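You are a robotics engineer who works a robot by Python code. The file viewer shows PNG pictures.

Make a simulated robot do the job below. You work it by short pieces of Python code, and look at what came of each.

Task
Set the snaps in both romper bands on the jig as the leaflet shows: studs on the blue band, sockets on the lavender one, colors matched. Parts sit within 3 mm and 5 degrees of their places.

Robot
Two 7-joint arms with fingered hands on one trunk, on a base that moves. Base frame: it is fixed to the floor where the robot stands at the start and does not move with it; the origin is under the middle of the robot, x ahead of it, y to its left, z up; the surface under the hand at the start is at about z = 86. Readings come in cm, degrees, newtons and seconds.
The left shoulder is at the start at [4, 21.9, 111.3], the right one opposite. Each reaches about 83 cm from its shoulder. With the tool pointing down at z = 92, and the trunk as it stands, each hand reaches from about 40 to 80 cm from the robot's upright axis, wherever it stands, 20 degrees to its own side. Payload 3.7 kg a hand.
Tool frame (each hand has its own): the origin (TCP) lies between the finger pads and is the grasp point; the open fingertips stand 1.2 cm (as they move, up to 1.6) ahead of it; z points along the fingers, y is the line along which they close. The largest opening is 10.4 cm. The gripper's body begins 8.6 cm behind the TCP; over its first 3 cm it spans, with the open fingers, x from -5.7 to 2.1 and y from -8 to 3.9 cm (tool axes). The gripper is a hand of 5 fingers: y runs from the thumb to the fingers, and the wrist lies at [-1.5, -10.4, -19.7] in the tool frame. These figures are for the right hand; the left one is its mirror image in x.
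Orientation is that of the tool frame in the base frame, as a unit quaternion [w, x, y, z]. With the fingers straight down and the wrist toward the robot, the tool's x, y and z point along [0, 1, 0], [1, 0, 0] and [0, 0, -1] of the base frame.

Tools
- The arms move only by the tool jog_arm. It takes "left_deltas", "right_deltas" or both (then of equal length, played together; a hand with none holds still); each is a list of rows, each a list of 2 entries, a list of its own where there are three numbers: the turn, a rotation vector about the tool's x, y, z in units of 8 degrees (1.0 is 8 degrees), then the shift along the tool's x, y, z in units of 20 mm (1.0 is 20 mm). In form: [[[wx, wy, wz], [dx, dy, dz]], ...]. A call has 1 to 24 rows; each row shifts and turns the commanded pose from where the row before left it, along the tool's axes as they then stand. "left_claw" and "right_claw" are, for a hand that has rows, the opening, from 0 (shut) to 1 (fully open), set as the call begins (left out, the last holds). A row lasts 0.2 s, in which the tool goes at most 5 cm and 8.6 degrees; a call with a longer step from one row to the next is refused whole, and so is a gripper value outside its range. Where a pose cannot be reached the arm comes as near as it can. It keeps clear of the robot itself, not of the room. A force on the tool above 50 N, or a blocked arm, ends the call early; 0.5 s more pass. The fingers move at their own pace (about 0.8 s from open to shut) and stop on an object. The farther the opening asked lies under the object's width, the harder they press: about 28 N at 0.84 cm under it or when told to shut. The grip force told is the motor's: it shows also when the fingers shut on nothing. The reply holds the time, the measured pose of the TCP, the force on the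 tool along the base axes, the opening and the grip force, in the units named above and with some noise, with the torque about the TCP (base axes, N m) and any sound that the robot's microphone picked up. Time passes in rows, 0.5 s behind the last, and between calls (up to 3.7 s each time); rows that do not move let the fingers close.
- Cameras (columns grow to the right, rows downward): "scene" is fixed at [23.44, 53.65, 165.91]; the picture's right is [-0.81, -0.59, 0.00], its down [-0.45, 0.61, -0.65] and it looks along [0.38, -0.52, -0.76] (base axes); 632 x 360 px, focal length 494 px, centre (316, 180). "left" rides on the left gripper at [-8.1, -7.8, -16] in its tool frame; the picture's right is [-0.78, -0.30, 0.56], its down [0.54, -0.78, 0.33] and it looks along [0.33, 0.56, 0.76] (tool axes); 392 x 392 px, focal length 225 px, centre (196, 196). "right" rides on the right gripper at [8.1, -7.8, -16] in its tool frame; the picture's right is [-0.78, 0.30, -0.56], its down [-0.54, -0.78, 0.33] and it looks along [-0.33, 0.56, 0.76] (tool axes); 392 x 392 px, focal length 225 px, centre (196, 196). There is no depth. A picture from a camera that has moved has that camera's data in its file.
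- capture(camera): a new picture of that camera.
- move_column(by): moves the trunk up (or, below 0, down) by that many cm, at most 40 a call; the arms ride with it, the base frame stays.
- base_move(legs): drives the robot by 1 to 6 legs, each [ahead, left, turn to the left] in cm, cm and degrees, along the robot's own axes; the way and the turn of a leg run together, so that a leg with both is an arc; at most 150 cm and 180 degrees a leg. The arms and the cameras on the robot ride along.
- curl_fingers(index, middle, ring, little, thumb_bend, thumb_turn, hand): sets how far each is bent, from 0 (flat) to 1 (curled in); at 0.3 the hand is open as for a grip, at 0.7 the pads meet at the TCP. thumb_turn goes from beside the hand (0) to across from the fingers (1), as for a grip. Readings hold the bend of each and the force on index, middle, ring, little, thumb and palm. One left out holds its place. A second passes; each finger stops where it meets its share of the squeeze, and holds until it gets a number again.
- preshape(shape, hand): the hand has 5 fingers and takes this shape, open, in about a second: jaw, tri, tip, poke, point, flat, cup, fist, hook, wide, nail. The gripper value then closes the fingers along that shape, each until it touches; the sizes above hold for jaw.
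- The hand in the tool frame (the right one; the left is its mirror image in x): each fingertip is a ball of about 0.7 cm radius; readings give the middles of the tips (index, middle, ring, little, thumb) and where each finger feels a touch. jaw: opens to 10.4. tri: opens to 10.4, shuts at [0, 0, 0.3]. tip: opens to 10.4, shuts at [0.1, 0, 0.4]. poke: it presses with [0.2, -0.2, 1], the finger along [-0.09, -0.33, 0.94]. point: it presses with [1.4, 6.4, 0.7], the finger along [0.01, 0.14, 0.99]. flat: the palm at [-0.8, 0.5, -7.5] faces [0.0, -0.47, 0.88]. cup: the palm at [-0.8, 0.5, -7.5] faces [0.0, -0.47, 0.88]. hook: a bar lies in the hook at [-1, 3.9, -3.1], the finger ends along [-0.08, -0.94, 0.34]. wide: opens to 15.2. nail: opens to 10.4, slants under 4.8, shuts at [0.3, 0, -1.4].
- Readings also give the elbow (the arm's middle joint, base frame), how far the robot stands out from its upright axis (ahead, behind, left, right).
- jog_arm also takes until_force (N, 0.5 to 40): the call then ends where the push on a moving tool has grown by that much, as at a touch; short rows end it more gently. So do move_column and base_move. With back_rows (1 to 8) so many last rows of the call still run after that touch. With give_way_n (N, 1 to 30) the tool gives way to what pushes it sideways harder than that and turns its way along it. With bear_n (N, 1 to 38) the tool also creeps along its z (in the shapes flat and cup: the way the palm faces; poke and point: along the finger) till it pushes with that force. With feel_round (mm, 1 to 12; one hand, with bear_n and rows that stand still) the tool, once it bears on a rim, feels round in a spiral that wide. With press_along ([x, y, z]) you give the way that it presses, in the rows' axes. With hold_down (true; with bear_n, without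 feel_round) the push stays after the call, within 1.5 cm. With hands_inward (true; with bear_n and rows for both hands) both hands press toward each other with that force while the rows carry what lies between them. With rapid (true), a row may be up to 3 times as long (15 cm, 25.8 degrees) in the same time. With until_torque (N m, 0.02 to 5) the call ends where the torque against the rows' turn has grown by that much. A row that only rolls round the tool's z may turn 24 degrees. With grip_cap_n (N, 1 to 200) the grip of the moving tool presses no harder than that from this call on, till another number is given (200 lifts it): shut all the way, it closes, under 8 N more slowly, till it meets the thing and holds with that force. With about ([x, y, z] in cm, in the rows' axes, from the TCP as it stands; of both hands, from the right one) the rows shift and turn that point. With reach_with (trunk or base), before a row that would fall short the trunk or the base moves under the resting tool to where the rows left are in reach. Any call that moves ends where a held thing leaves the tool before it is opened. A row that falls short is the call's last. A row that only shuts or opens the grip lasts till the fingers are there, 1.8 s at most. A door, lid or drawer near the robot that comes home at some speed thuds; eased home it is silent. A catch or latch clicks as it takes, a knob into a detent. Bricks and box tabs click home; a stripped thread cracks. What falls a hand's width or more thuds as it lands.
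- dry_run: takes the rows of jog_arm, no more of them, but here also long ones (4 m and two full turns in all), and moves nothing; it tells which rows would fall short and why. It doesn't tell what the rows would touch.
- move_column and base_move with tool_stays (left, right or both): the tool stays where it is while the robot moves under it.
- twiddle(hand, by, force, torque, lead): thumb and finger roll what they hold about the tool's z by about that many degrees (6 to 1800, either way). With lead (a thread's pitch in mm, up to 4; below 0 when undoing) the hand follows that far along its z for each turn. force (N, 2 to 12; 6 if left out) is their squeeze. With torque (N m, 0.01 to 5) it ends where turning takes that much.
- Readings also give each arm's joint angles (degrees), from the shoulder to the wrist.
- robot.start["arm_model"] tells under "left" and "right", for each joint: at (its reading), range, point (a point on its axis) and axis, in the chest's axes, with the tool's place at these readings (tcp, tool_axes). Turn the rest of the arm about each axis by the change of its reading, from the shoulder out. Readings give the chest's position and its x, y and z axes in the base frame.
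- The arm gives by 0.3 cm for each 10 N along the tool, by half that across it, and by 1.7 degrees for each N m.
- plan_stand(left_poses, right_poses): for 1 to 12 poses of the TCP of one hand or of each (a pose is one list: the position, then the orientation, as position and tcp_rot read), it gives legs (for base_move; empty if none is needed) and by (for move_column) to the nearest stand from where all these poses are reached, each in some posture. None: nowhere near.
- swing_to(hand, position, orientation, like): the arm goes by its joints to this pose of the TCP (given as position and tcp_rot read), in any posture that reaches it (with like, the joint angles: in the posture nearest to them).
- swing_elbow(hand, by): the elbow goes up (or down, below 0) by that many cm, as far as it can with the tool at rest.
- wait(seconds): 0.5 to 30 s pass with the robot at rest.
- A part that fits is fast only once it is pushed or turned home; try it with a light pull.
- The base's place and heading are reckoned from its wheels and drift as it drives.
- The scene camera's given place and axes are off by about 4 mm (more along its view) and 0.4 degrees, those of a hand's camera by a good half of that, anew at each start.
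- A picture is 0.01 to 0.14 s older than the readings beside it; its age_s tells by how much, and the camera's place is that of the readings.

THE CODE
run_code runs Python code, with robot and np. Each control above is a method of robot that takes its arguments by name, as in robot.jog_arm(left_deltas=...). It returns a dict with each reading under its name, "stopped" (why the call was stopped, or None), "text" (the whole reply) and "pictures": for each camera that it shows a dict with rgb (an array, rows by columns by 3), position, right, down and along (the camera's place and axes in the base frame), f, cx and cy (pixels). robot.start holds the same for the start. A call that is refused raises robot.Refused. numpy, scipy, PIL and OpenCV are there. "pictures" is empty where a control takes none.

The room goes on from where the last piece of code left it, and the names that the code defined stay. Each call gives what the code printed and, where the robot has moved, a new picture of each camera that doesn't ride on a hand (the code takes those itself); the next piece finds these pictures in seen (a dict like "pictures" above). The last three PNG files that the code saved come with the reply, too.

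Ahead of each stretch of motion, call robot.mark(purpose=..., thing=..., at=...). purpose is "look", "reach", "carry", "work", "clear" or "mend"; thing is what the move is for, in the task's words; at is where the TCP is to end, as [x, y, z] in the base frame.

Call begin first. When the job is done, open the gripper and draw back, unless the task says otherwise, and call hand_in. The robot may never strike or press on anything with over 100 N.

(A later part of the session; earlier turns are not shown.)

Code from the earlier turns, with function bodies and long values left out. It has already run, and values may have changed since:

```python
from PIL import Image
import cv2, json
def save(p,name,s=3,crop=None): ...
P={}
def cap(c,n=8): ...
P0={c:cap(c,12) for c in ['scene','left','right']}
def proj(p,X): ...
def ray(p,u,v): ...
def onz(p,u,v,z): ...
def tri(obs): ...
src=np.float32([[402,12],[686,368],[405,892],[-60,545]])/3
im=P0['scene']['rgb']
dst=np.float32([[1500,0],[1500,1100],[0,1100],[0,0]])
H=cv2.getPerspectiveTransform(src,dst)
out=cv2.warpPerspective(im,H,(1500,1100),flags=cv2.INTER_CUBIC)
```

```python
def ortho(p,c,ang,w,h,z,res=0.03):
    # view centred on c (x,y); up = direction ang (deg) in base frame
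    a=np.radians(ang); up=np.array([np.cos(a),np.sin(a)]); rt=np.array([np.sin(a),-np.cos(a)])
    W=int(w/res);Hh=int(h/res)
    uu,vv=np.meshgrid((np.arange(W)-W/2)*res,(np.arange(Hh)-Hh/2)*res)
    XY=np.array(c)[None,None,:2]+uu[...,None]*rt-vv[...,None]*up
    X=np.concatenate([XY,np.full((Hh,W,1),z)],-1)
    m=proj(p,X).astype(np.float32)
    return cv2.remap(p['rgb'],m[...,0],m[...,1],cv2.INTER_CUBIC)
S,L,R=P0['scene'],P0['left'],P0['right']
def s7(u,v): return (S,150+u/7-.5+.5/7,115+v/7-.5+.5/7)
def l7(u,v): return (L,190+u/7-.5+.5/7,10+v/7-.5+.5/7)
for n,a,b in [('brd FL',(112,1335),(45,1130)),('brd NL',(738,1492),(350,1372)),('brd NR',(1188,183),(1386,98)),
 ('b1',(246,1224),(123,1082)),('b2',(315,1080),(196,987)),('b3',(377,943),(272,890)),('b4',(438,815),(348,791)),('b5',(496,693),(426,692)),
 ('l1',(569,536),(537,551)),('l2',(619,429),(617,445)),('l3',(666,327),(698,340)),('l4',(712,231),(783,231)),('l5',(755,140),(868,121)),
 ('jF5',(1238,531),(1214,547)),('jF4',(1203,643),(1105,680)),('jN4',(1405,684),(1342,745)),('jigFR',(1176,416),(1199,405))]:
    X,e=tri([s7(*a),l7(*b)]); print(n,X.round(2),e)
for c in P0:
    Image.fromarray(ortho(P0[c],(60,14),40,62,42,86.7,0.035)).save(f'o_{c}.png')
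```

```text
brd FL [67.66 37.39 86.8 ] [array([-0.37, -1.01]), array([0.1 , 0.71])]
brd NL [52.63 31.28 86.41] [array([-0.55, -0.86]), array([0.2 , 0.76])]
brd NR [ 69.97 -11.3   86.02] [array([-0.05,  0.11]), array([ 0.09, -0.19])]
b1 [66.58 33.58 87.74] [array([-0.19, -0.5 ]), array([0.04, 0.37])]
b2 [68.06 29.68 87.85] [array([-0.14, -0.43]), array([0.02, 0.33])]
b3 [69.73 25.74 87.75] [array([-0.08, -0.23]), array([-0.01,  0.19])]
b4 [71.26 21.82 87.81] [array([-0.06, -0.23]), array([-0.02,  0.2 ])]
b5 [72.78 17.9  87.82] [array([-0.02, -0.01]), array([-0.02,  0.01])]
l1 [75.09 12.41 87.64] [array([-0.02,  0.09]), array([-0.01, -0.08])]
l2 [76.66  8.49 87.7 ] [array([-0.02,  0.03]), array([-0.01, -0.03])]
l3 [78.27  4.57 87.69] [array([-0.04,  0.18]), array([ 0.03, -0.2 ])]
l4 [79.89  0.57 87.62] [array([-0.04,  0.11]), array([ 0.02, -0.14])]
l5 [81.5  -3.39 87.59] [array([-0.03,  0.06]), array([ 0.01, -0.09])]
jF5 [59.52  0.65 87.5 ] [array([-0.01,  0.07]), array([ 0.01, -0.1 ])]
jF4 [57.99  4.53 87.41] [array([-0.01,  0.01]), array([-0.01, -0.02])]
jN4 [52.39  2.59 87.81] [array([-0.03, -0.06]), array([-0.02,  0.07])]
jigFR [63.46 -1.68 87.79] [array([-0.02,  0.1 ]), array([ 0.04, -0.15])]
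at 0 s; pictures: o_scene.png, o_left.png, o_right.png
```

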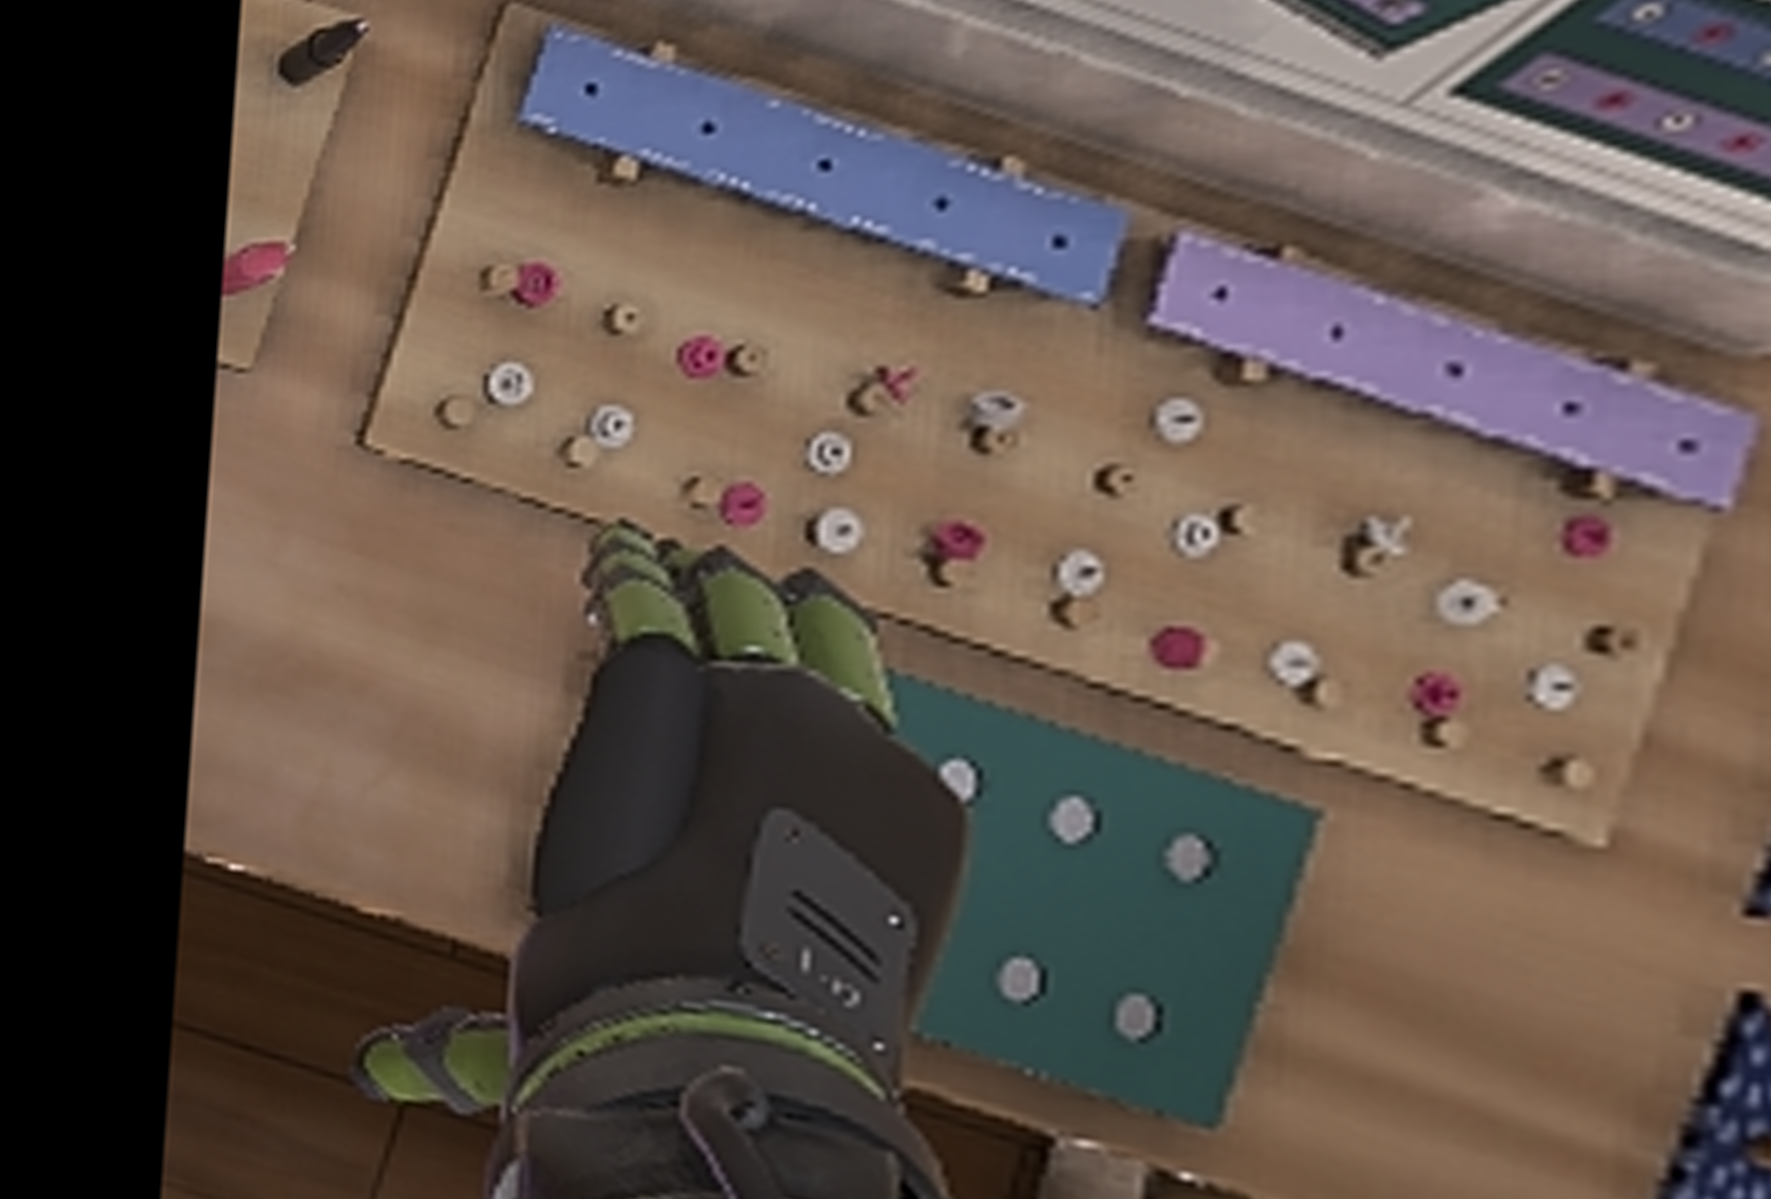

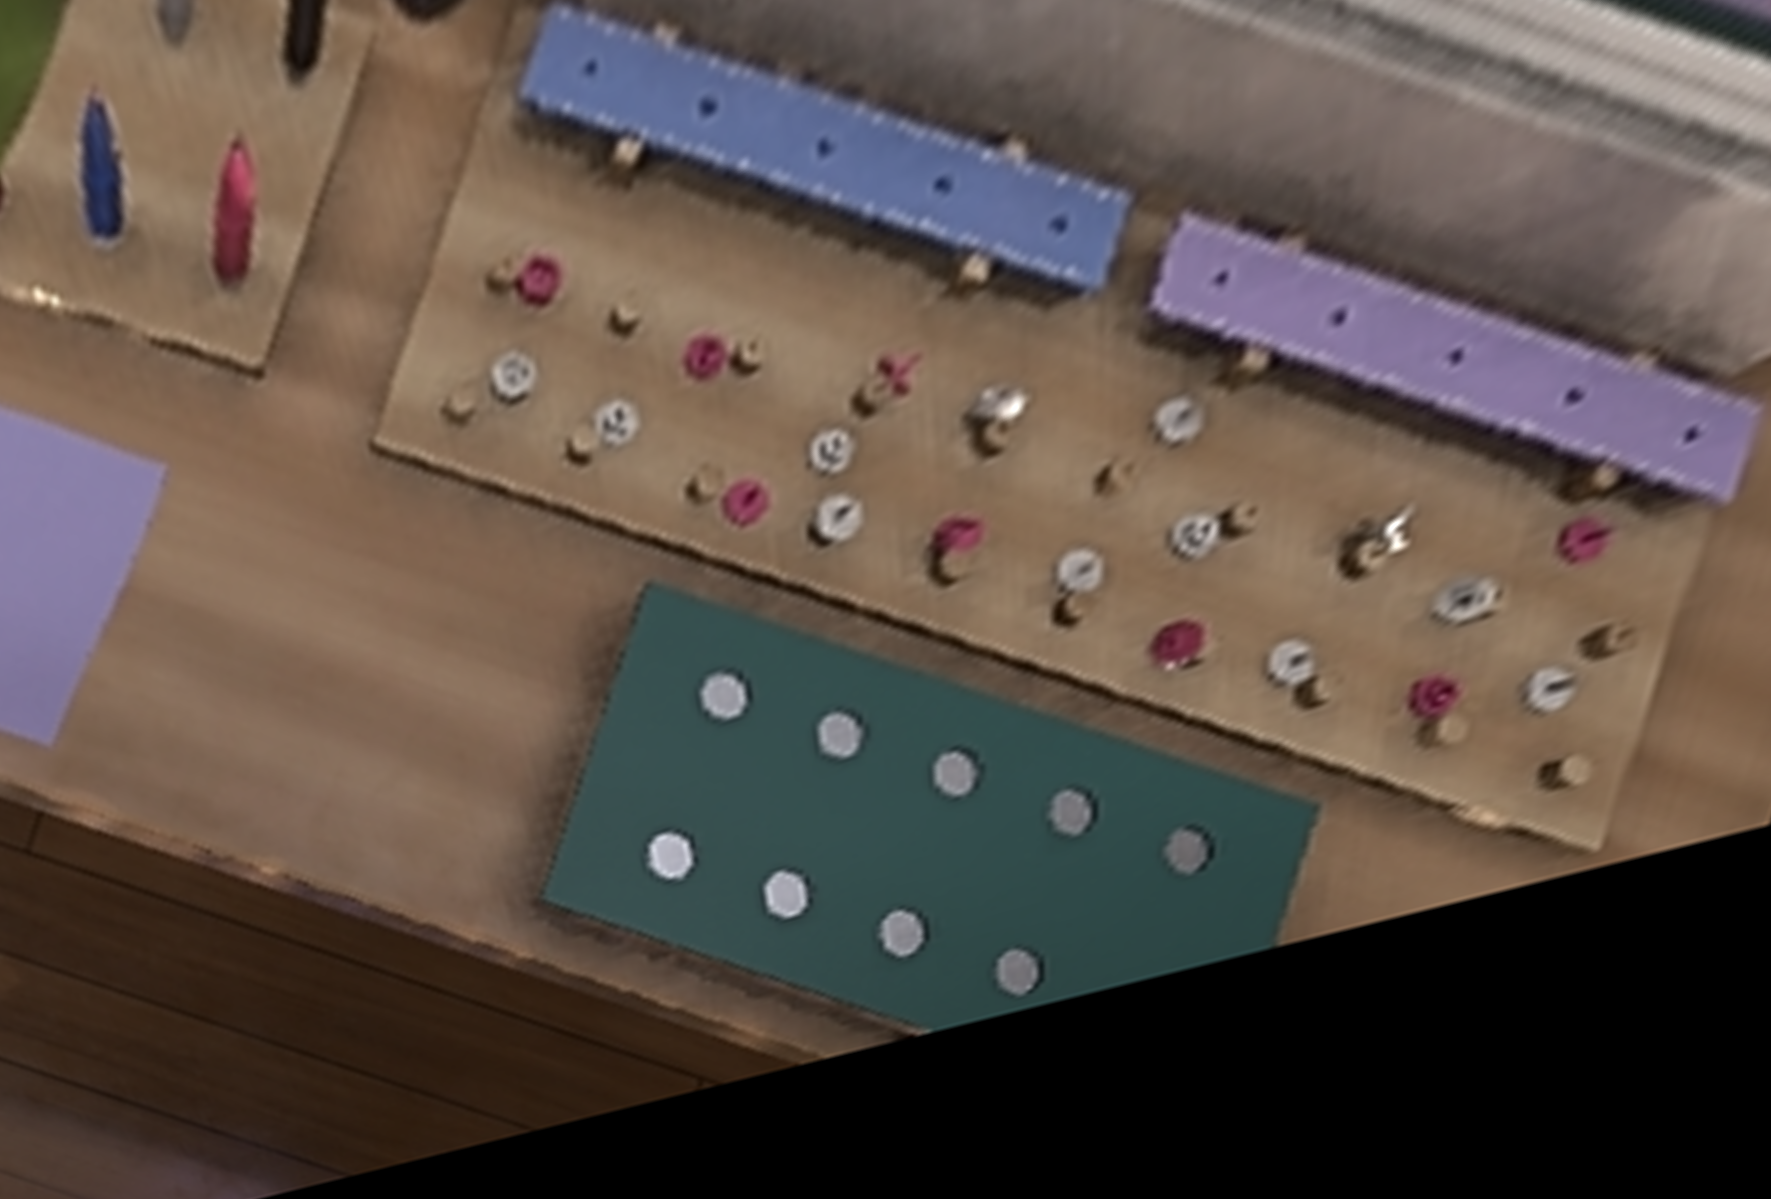

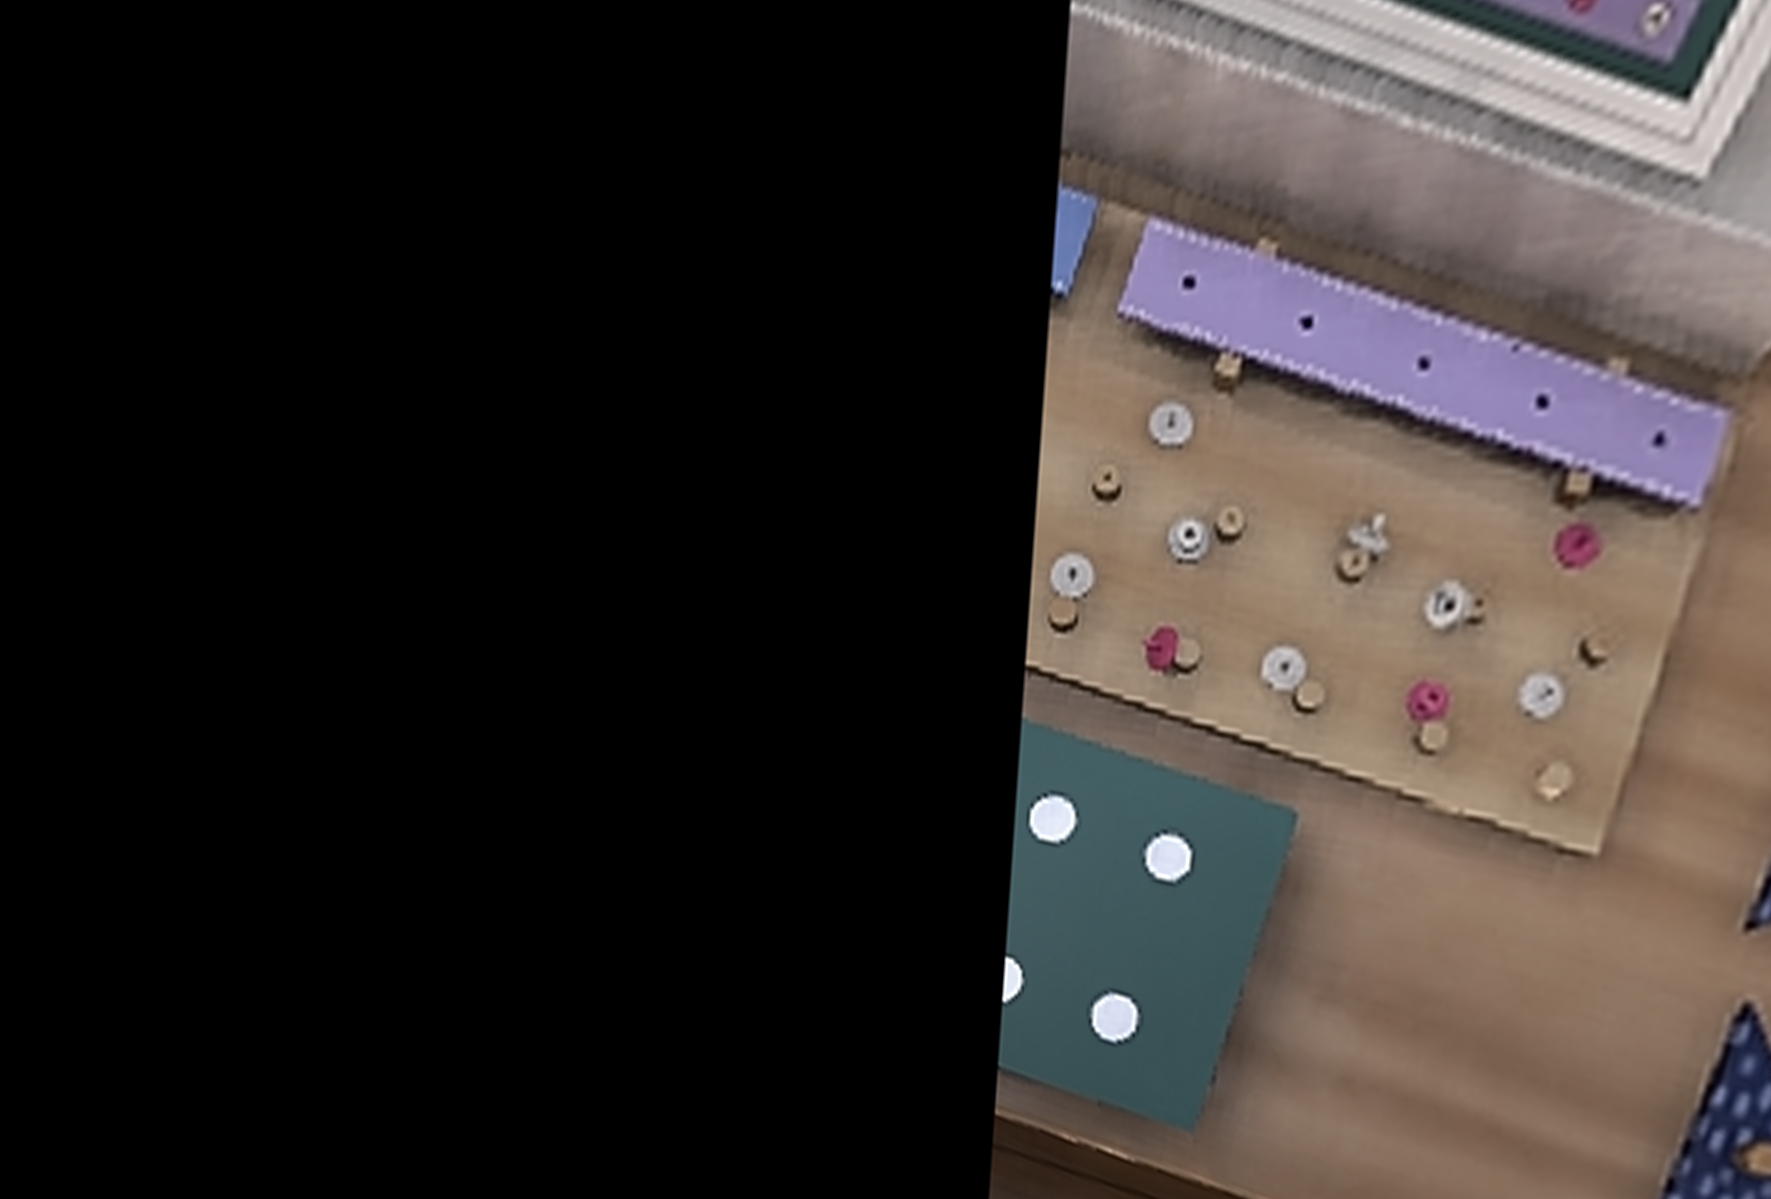

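```python
from scipy.spatial.transform import Rotation as Rot
TA=np.radians(21.7)
U=np.array([np.cos(TA),np.sin(TA),0]);V=np.array([-np.sin(TA),np.cos(TA),0]);Z=np.array([0,0,1.])
def tab(X): X=np.asarray(X); return np.stack([X@U,X@V,X@Z],-1)
def base(u,v,z): return u*U+v*V+z*Z
def p3(p,u,v): return (p,u/3-.33,v/3-.33)
for n,o in [('leaf BR',[p3(S,686,368),p3(L,851,56),p3(R,395,360)]),('leaf BL',[p3(S,405,892),p3(L,520,488)]),
 ('box top FR',[p3(S,724,337),p3(L,908,8),p3(R,463,405)]),('box bot FR',[p3(L,919,72),p3(R,437,437)]),
 ('jigFR',[s7(1176,416),l7(1199,405),p3(R,235,675)]),('jigNR',[s7(1553,490),p3(R,189,906)]),
 ('b1',[s7(246,1224),l7(123,1082)]),('b5',[s7(496,693),l7(426,692)]),('l1',[s7(569,536),l7(537,551),p3(R,109,378)]),('l5',[s7(755,140),l7(868,121),p3(R,401,468)])]:
    X,e=tri(o); print(n,tab(X).round(2),e)
def Rdown(yaw):
    a=np.radians(yaw); y=np.array([np.cos(a),np.sin(a),0]); z=-Z; x=np.cross(y,z)
    return np.stack([x,y,z],1)
def quat(Rm):
    q=Rot.from_matrix(Rm).as_quat(); return [float(q[3]),float(q[0]),float(q[1]),float(q[2])]
def Rq(q): return Rot.from_quat([q[1],q[2],q[3],q[0]]).as_matrix()
def pose(X,Rm): return [float(x) for x in X]+quat(Rm)
for nm,uv in [('lav',(74.3,-24.7)),('blue',(74.3,-1.9)),('far r',(70,-33)),('left',(64,5)),('jigN',(49.5,-4.6)),('jigN5',(49.5,-21.5))]:
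    for yaw in (21.7,):
        ps=[pose(base(*uv,86.5),Rdown(yaw)),pose(base(*uv,93),Rdown(yaw))]
        for h in ('left','right'):
            r=robot.plan_stand(**{h+'_poses':ps})
            print(nm,h,r['text'])
save(R,'r2.png',9,(0,95,170,320))
```

```text
leaf BR [ 79.57 -30.63  92.09] [array([0.96, 1.55]), array([-0.2 , -0.28]), array([ 1.16, -1.13])]
leaf BL [80.05 11.58 91.83] [array([-0.4 , -1.36]), array([0.13, 0.92])]
box top FR [ 78.8  -35.93  90.99] [array([0.61, 0.45]), array([-0.25,  0.37]), array([ 0.63, -0.63])]
box bot FR [ 79.03 -35.98  85.67] [array([-0.36, -0.09]), array([0.04, 0.4 ])]
jigFR [ 58.31 -25.16  87.63] [array([0.28, 0.16]), array([ 0.72, -0.07]), array([ 0.02, -1.07])]
jigNR [ 46.8  -25.18  87.62] [array([0.47, 0.04]), array([ 0.09, -0.75])]
b1 [74.28  6.58 87.74] [array([-0.19, -0.5 ]), array([0.04, 0.37])]
b5 [ 74.25 -10.28  87.82] [array([-0.02, -0.01]), array([-0.02,  0.01])]
l1 [ 74.09 -15.99  87.95] [array([0.6 , 0.31]), array([-0.23,  0.14]), array([ 0.57, -0.53])]
l5 [ 74.19 -32.92  87.88] [array([0.55, 0.42]), array([-0.11,  0.15]), array([ 0.47, -0.64])]
lav left legs: [[22.5, 0.0, 0.0]]
by: 0.0
lav right legs: [[22.5, 0.0, 0.0]]
by: 0.0
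blue left legs: [[7.5, 0.0, 0.0]]
by: 0.0
blue right legs: [[22.5, 7.5, 0.0]]
by: 0.0
far r left legs: [[22.5, -7.5, 0.0]]
by: 0.0
far r right legs: [[22.5, 0.0, 0.0]]
by: 0.0
left left legs: []
by: 0.0
left right legs: [[15.0, 7.5, 0.0]]
by: 0.0
jigN left legs: []
by: 0.0
jigN right legs: []
by: 0.0
jigN5 left legs: []
by: 0.0
jigN5 right legs: []
by: 0.0
at 0 s; pictures: scene
```

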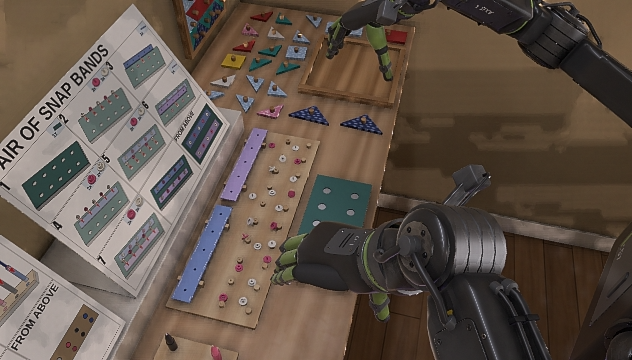

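```python
from scipy.optimize import least_squares
AM=robot.start['arm_model']
def fk(h,q):
    m=AM[h]; T=np.eye(4); pts=[]
    for i in range(7):
        a=np.array(m['axis'][i]);a=a/np.linalg.norm(a);p=np.array(m['point'][i])
        pts.append(T[:3,:3]@p+T[:3,3])
        Rm=Rot.from_rotvec(a*np.radians(q[i]-m['at'][i])).as_matrix()
        Ti=np.eye(4);Ti[:3,:3]=Rm;Ti[:3,3]=p-Rm@p
        T=T@Ti
    return T[:3,:3]@np.array(m['tcp'])+T[:3,3],T[:3,:3]@np.array(m['tool_axes']).T,np.array(pts)
def ik(h,X,Rm,q0,marg=4):
    m=AM[h];lo=np.array(m['range'])[:,0]+marg;hi=np.array(m['range'])[:,1]-marg
    q0=np.clip(q0,lo+.1,hi-.1)
    def f(q):
        x,r,_=fk(h,q)
        return np.r_[x-X,20*Rot.from_matrix(r@Rm.T).as_rotvec(),0.002*(q-q0)]
    s=least_squares(f,q0,bounds=(lo,hi),max_nfev=40)
    return s.x,np.linalg.norm(s.fun[:6])
for nm,uv in [('table far right',(1245,82)),('table edge',(1140,580)),('edge2',(1035,1070)),('corner back',(720,5))]:
    print(nm,tab(onz(S,uv[0]/3,uv[1]/3,85.7)).round(1))
print('baseboard',tab(onz(S,1140/3,622/3,0)).round(1),tab(onz(S,1845/3,760/3,0)).round(1))
import time;t0=time.time()
for h in ('right','left'):
  for du,dv in [(40,0),(50,0),(58,0),(62,0),(50,-18),(58,-18),(50,18),(58,18)]:
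    s=''
    for yaw in range(-90,91,15):
        q,e=ik(h,np.array([du,dv,86.5-111.2]),Rdown(yaw),np.array(AM[h]['at']))
        s+=' %4d'%yaw if e<0.2 else '    .'
    print(h,du,dv,s)
print(time.time()-t0)
```

```text
table far right [ 45.4 -88.5  85.7]
table edge [ 44.9 -24.9  85.7]
edge2 [44.6 10.5 85.7]
corner back [ 99.4 -89.2  85.7]
baseboard [ 47.1 -88.    0. ] [-45.8 -88.6   0. ]
right 40 0   -90  -75  -60  -45  -30  -15    0   15   30   45   60    .    .
right 50 0   -90  -75  -60  -45  -30  -15    0   15   30   45    .    .    .
right 58 0     .  -75  -60  -45  -30  -15    0   15   30   45    .    .    .
right 62 0     .    .  -60  -45  -30  -15    0   15   30    .    .    .    .
right 50 -18   -90  -75  -60  -45  -30  -15    0   15   30    .    .    .    .
right 58 -18   -90  -75  -60  -45  -30  -15    0   15   30    .    .    .    .
right 50 18     .    .    .    .    .    .    0   15   30   45   60    .    .
right 58 18     .    .    .    .    .    .    .   15   30   45    .    .    .
left 40 0     .    .    .    .    .    .    .    .    .    .    .    .    .
left 50 0     .    .    .    .    .    .    .    .    .    .    .    .    .
left 58 0     .    .    .    .    .    .    .    .    .    .    .    .    .
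left 62 0     .    .    .    .    .    .    .    .    .    .    .    .    .
left 50 -18     .    .    .    .    .    .    .    .    .    .    .    .    .
left 58 -18     .    .    .    .    .    .    .    .    .    .    .    .    .
left 50 18     .  -75  -60  -45  -30  -15    0    .    .    .    .    .    .
left 58 18     .    .    .    .    .    .    .    .    .    .    .    .    .
26.921271562576294
at 0 s; pictures: none, as the robot has not moved
```

```python
def rod(a,t):
    K=np.array([[0,-a[2],a[1]],[a[2],0,-a[0]],[-a[1],a[0],0]]);return np.eye(3)+np.sin(t)*K+(1-np.cos(t))*K@K
MD={h:dict(ax=np.array(AM[h]['axis'])/np.linalg.norm(AM[h]['axis'],axis=1)[:,None],pt=np.array(AM[h]['point']),at=np.array(AM[h]['at']),rg=np.array(AM[h]['range']),tcp=np.array(AM[h]['tcp']),Rt=np.array(AM[h]['tool_axes']).T) for h in AM}
def fk2(h,q):
    m=MD[h];Rm=np.eye(3);t=np.zeros(3);ps=[];As=[]
    for i in range(7):
        ps.append(Rm@m['pt'][i]+t);As.append(Rm@m['ax'][i])
        r=rod(m['ax'][i],np.radians(q[i]-m['at'][i]))
        t=t+Rm@(m['pt'][i]-r@m['pt'][i]);Rm=Rm@r
    return Rm@m['tcp']+t,Rm@m['Rt'],np.array(ps),np.array(As)
def ik2(h,X,Rm,q0,marg=5,n=60):
    m=MD[h];lo=m['rg'][:,0]+marg;hi=m['rg'][:,1]-marg;q=np.clip(np.array(q0,float),lo,hi)
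    for it in range(n):
        x,r,ps,As=fk2(h,q)
        e=np.r_[X-x,20*cv2.Rodrigues(Rm@r.T)[0].ravel()]
        if np.linalg.norm(e)<0.03:break
        J=np.r_[np.cross(As,x-ps).T,20*As.T]
        act=np.ones(7)
        for k in range(3):
            Jw=J*act;dq=Jw.T@np.linalg.solve(Jw@Jw.T+2*np.eye(6),e)
            bad=((q<=lo+1e-6)&(dq<0))|((q>=hi-1e-6)&(dq>0))
            if not bad.any():break
            act[bad]=0
        dq=np.degrees(dq);dq*=min(1,20/np.abs(dq).max())
        q=np.clip(q+dq,lo,hi)
    return q,np.linalg.norm(e)
def scan(h,du,dv,dz,q0):
    q,e=ik2(h,np.array([du,dv,dz]),Rdown(0),q0);ok={0:e<.1}
    for sg in(1,-1):
        qq=q
        for yaw in range(15,121,15):
            qq,e=ik2(h,np.array([du,dv,dz]),Rdown(sg*yaw),qq);ok[sg*yaw]=e<.1
    return ''.join(' %4d'%y if ok[y] else '    .' for y in sorted(ok)),q
t0=time.time()
for dz in (-24.7,-34.7):
  for du,dv in [(35,0),(45,0),(55,0),(62,0),(45,-20),(55,-20),(62,-20),(45,15),(55,15),(62,15)]:
    s,q=scan('right',du,dv,dz,MD['right']['at']);print(dz,du,dv,s,q.round())
print(time.time()-t0)
```

```text
-24.7 35 0  -120 -105  -90  -75  -60  -45  -30  -15    0   15   30   45   60   75    .    .    . [  73.   17.  -87.  130. -141.  110.  -78.]
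-24.7 45 0  -120 -105  -90  -75  -60  -45  -30  -15    0   15   30   45   60    .    .    .    . [  71.   19.  -80.  113. -143.   98.  -96.]
-24.7 55 0     .    .  -90  -75  -60  -45  -30  -15    0   15   30   45    .    .    .    .    . [  73.   15.  -77.   90. -141.   86. -109.]
-24.7 62 0     .    .    .    .  -60  -45  -30  -15    0   15   30    .    .    .    .    .    . [  75.    9.  -76.   70. -139.   77. -120.]
-24.7 45 -20  -120 -105  -90  -75  -60  -45  -30  -15    0   15   30   45    .    .    .    .    . [  62.   56.  -68.  126. -137.   82. -114.]
-24.7 55 -20  -120 -105  -90  -75  -60  -45  -30  -15    0   15   30    .    .    .    .    .    . [  66.   46.  -68.  103. -135.   76. -125.]
-24.7 62 -20     . -105  -90  -75  -60  -45  -30  -15    0   15    .    .    .    .    .    .    . [  70.   37.  -68.   84. -133.   71. -135.]
-24.7 45 15     .    .    .    .    .    .  -30  -15    0   15   30   45   60    .    .    .    . [  75.   -8.  -85.   86. -142.   97.  -92.]
-24.7 55 15     .    .    .    .    .    .    .  -15    0   15   30   45    .    .    .    .    . [  77.  -11.  -81.   62. -142.   83. -107.]
-24.7 62 15     .    .    .    .    .    .    .    .    .   15   30    .    .    .    .    .    . [  84.  -18.  -90.   38. -128.   66. -116.]
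-34.7 35 0  -120 -105  -90  -75  -60  -45  -30  -15    0   15   30   45   60   75    .    .    . [  59.   19.  -95.  123. -159.  102.  -81.]
-34.7 45 0  -120 -105  -90  -75  -60  -45  -30  -15    0   15   30   45   60    .    .    .    . [  61.   19.  -86.  106. -155.   89.  -94.]
-34.7 55 0     .    .    .  -75  -60  -45  -30  -15    0   15   30   45    .    .    .    .    . [  64.   14.  -82.   84. -150.   76. -107.]
-34.7 62 0     .    .    .    .    .  -45  -30  -15    0   15   30    .    .    .    .    .    . [  67.    7.  -79.   63. -146.   66. -118.]
-34.7 45 -20  -120 -105  -90  -75  -60  -45  -30  -15    0   15   30   45    .    .    .    .    . [  51.   54.  -75.  120. -152.   71. -110.]
-34.7 55 -20  -120 -105  -90  -75  -60  -45  -30  -15    0   15   30    .    .    .    .    .    . [  57.   44.  -72.   97. -144.   65. -122.]
-34.7 62 -20     .    .  -90  -75  -60  -45  -30  -15    0   15    .    .    .    .    .    .    . [  61.   35.  -72.   78. -139.   59. -132.]
-34.7 45 15     .    .    .    .    .    .    .  -15    0   15   30   45   60    .    .    .    . [  65.   -8.  -91.   80. -152.   88.  -90.]
-34.7 55 15     .    .    .    .    .    .    .    .    0   15   30   45    .    .    .    .    . [  67.  -13.  -86.   54. -149.   73. -105.]
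-34.7 62 15     .    .    .    .    .    .    .    .    .    .   30    .    .    .    .    .    . [  72.  -18.  -90.   35. -139.   57. -113.]
6.7115020751953125
at 0 s; pictures: none, as the robot has not moved
```

```python
def gam(p,g=0.5): return (255*(p['rgb']/255.)**g).astype(np.uint8)
save(gam(L),'a.png',5,(200,200,392,392))
save(gam(R),'b.png',5,(0,270,260,392))
save(gam(S),'c.png',4,(330,160,632,360))
for z in (0,15,30):
    print(z,'L',onz(L,390,333,z).round(1),onz(L,391,391,z).round(1),'R',onz(R,2,390,z).round(1),'S',onz(S,570,358,z).round(1),onz(S,631,300,z).round(1))
```

```text
0 L [14.8 20.3  0. ] [-1.3 31.7  0. ] R [ 21.1 -12.6   0. ] S [ -8.8 -47.5  -0. ] [-20. -82.   0.]
15 L [16.6 20.4 15. ] [ 2.3 30.5 15. ] R [ 24.7 -11.4  15. ] S [ -5.9 -38.3  15. ] [-16.1 -69.7  15. ]
30 L [18.4 20.5 30. ] [ 6.  29.2 30. ] R [ 28.4 -10.1  30. ] S [ -3.  -29.2  30. ] [-12.1 -57.5  30. ]
at 0 s; pictures: a.png, b.png, c.png
```

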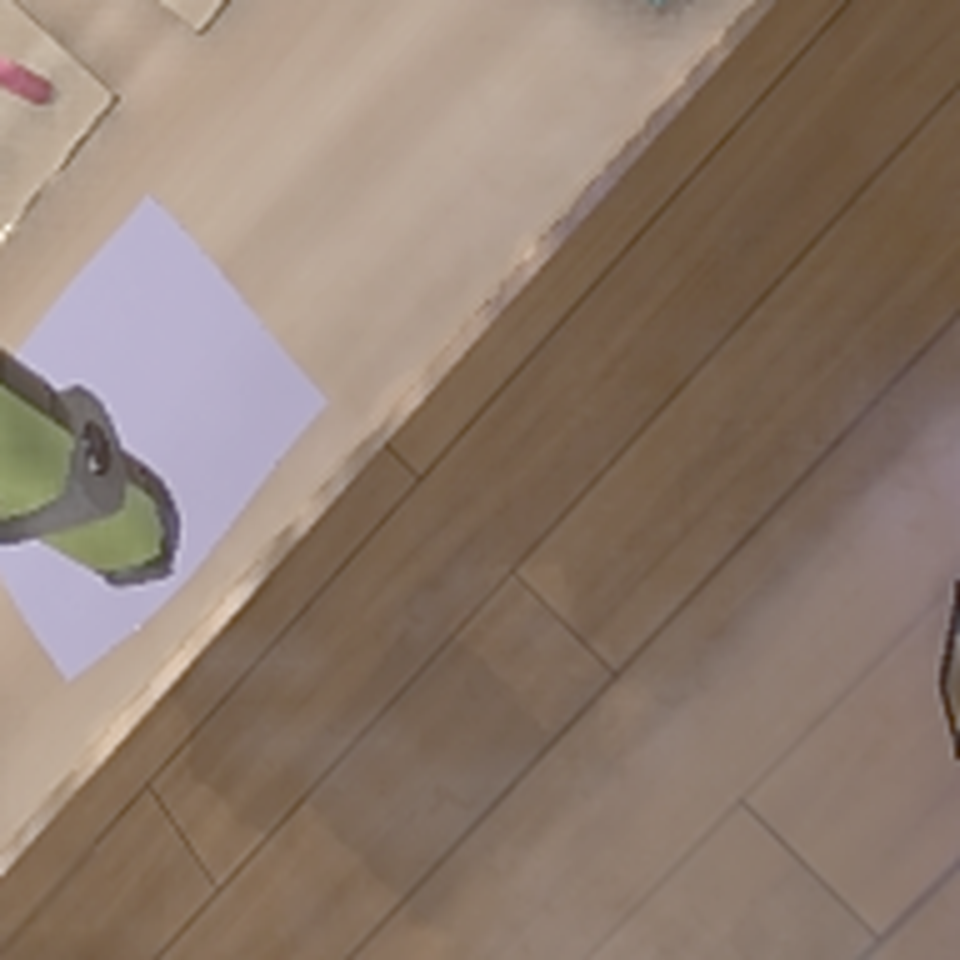

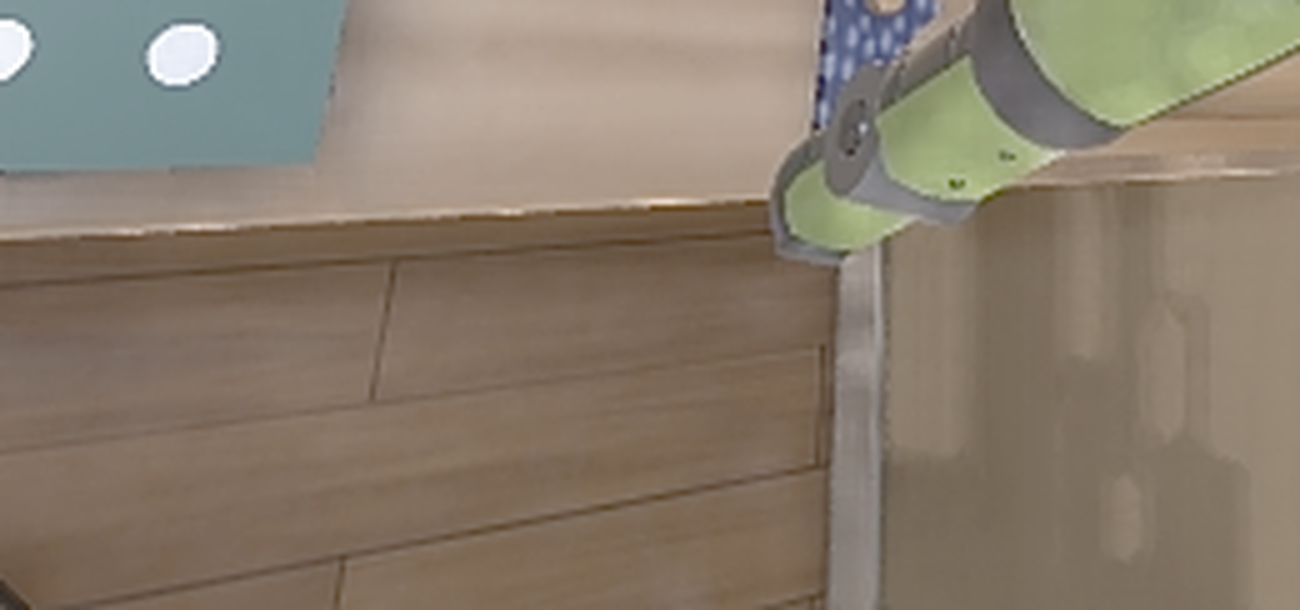

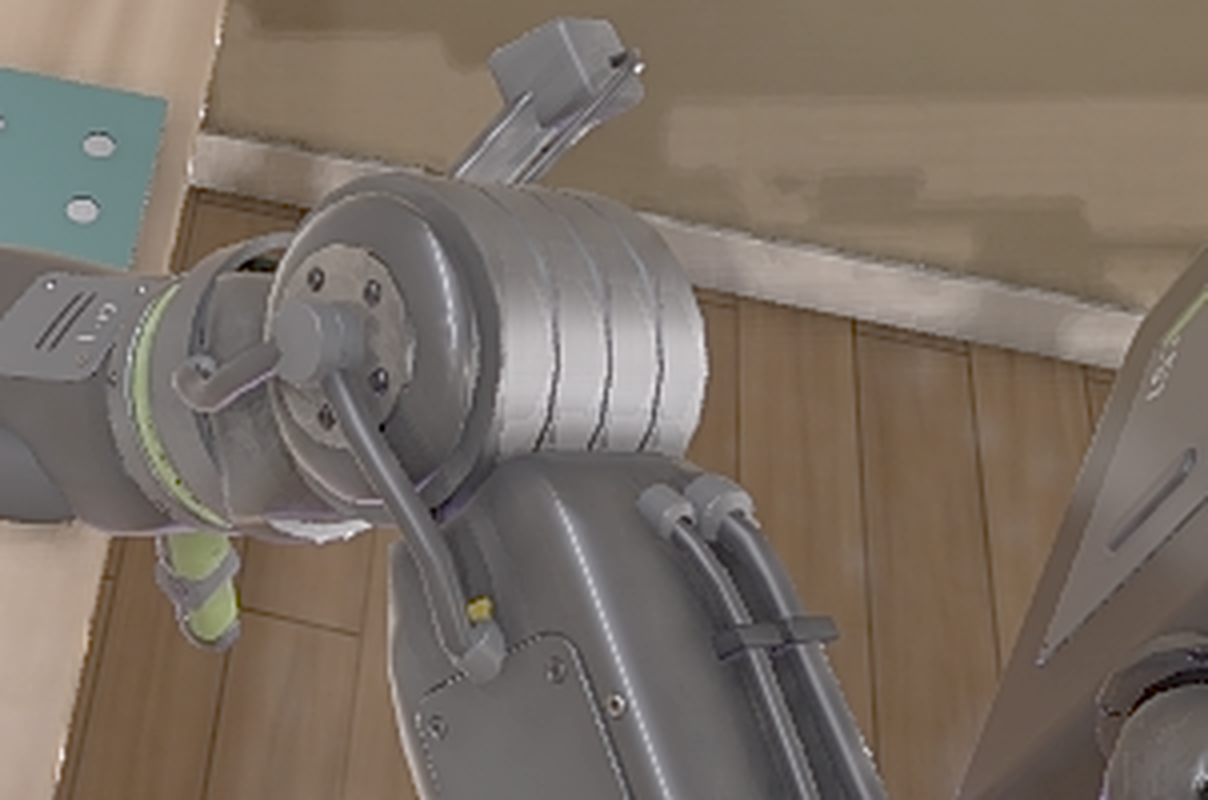

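```python
rs=[robot.capture(camera='right') for i in range(6)]
print(rs[0].keys())
for r in rs: print(r['right_position'],r['right_tcp_rot'],r['right_wrist_force'],r['pictures']['right']['position'])
robot.mark(purpose='reach',thing='white cap',at=[float(x) for x in base(74,-18,112)])
r=robot.base_move(legs=[[15.2,-5.2,21.7]])
print(r['text'])
```

```text
dict_keys(['stopped', 'text', 'taken', 'pictures'])
Traceback (most recent call last):
  File "code8", line 4, in <module>
    for r in rs: print(r['right_position'],r['right_tcp_rot'],r['right_wrist_force'],r['pictures']['right']['position'])
                       ~^^^^^^^^^^^^^^^^^^
KeyError: 'right_position'
at 0 s; pictures: none, as the robot has not moved
```

```python
print(rs[0]['text'],rs[0]['taken'])
for r in rs: print(r['pictures']['right']['position'],r['pictures']['right']['along'])
robot.mark(purpose='reach',thing='white cap',at=[float(x) for x in base(74,-18,112)])
ST=robot.base_move(legs=[[15.2,-5.2,21.7]])
print(ST['text'])
P1={c:cap(c,12) for c in ['scene','left','right']}
save(P1['left'],'left.png',3);save(P1['right'],'right.png',4)
```

```text
taken 
[ 52.28  -2.07 128.03] [ 0.5541 -0.3354 -0.762 ]
[ 52.28  -2.07 128.03] [ 0.5541 -0.3354 -0.762 ]
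[ 52.28  -2.07 128.03] [ 0.5541 -0.3354 -0.762 ]
[ 52.28  -2.07 128.03] [ 0.5541 -0.3354 -0.762 ]
[ 52.28  -2.07 128.03] [ 0.5541 -0.3354 -0.762 ]
[ 52.28  -2.07 128.03] [ 0.5541 -0.3354 -0.762 ]
t: 1.4
left_position: [41.02, 38.89, 113.43]
left_tcp_rot: [0.0, 0.563, 0.827, -0.003]
left_wrist_force: [-0.3, -0.4, -0.9]
left_moment: [-0.01, 0.02, 0.01]
left_opening: 10.35
left_finger_force: 0.0
left_shape: jaw
left_bend: [0.3, 0.3, 0.3, 0.3, 0.3, 0.97]
left_finger forces: [0.1, 0.0, 0.0, 0.0, 0.0, 0.0]
left_fingertips: [[-0.6, 5.8, 0.31], [1.13, 5.85, 0.38], [2.78, 5.97, 0.02], [4.36, 5.69, -1.88], [0.03, -5.92, 0.25]]
left_joint angles: [0.8, 118.3, 32.7, 122.1, 106.0, -72.4, 46.0]
left_elbow: [2.76, 45.53, 127.41]
right_position: [75.74, 10.48, 112.05]
right_tcp_rot: [0.0, 0.563, 0.827, -0.002]
right_wrist_force: [1.0, 0.8, 0.1]
right_moment: [-0.08, 0.03, 0.0]
right_opening: 10.41
right_finger_force: 0.1
right_shape: jaw
right_bend: [0.3, 0.3, 0.3, 0.3, 0.3, 0.97]
right_finger forces: [0.0, 0.0, 0.1, 0.0, 0.1, 0.0]
right_fingertips: [[0.63, 5.83, 0.28], [-1.06, 5.89, 0.42], [-2.8, 5.84, -0.02], [-4.3, 5.76, -1.94], [-0.04, -5.9, 0.16]]
right_joint angles: [98.4, 20.5, -61.9, 75.4, -120.4, 98.3, -134.2]
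right_elbow: [58.68, -18.55, 116.57]
trunk travel left (down, up): [-35.0, 12.1]
robot x, y, heading: [15.97, -1.89, 21.8]
stands out: [67.9, 37.1, 57.2, 39.2]
chest position: [16.76, -1.98, 111.29]
chest axes: [[0.9299, 0.3677, -0.0063], [-0.3677, 0.9299, -0.0001], [0.0059, 0.0025, 1.0]]
at 1 s; pictures: scene, left.png, right.png
```

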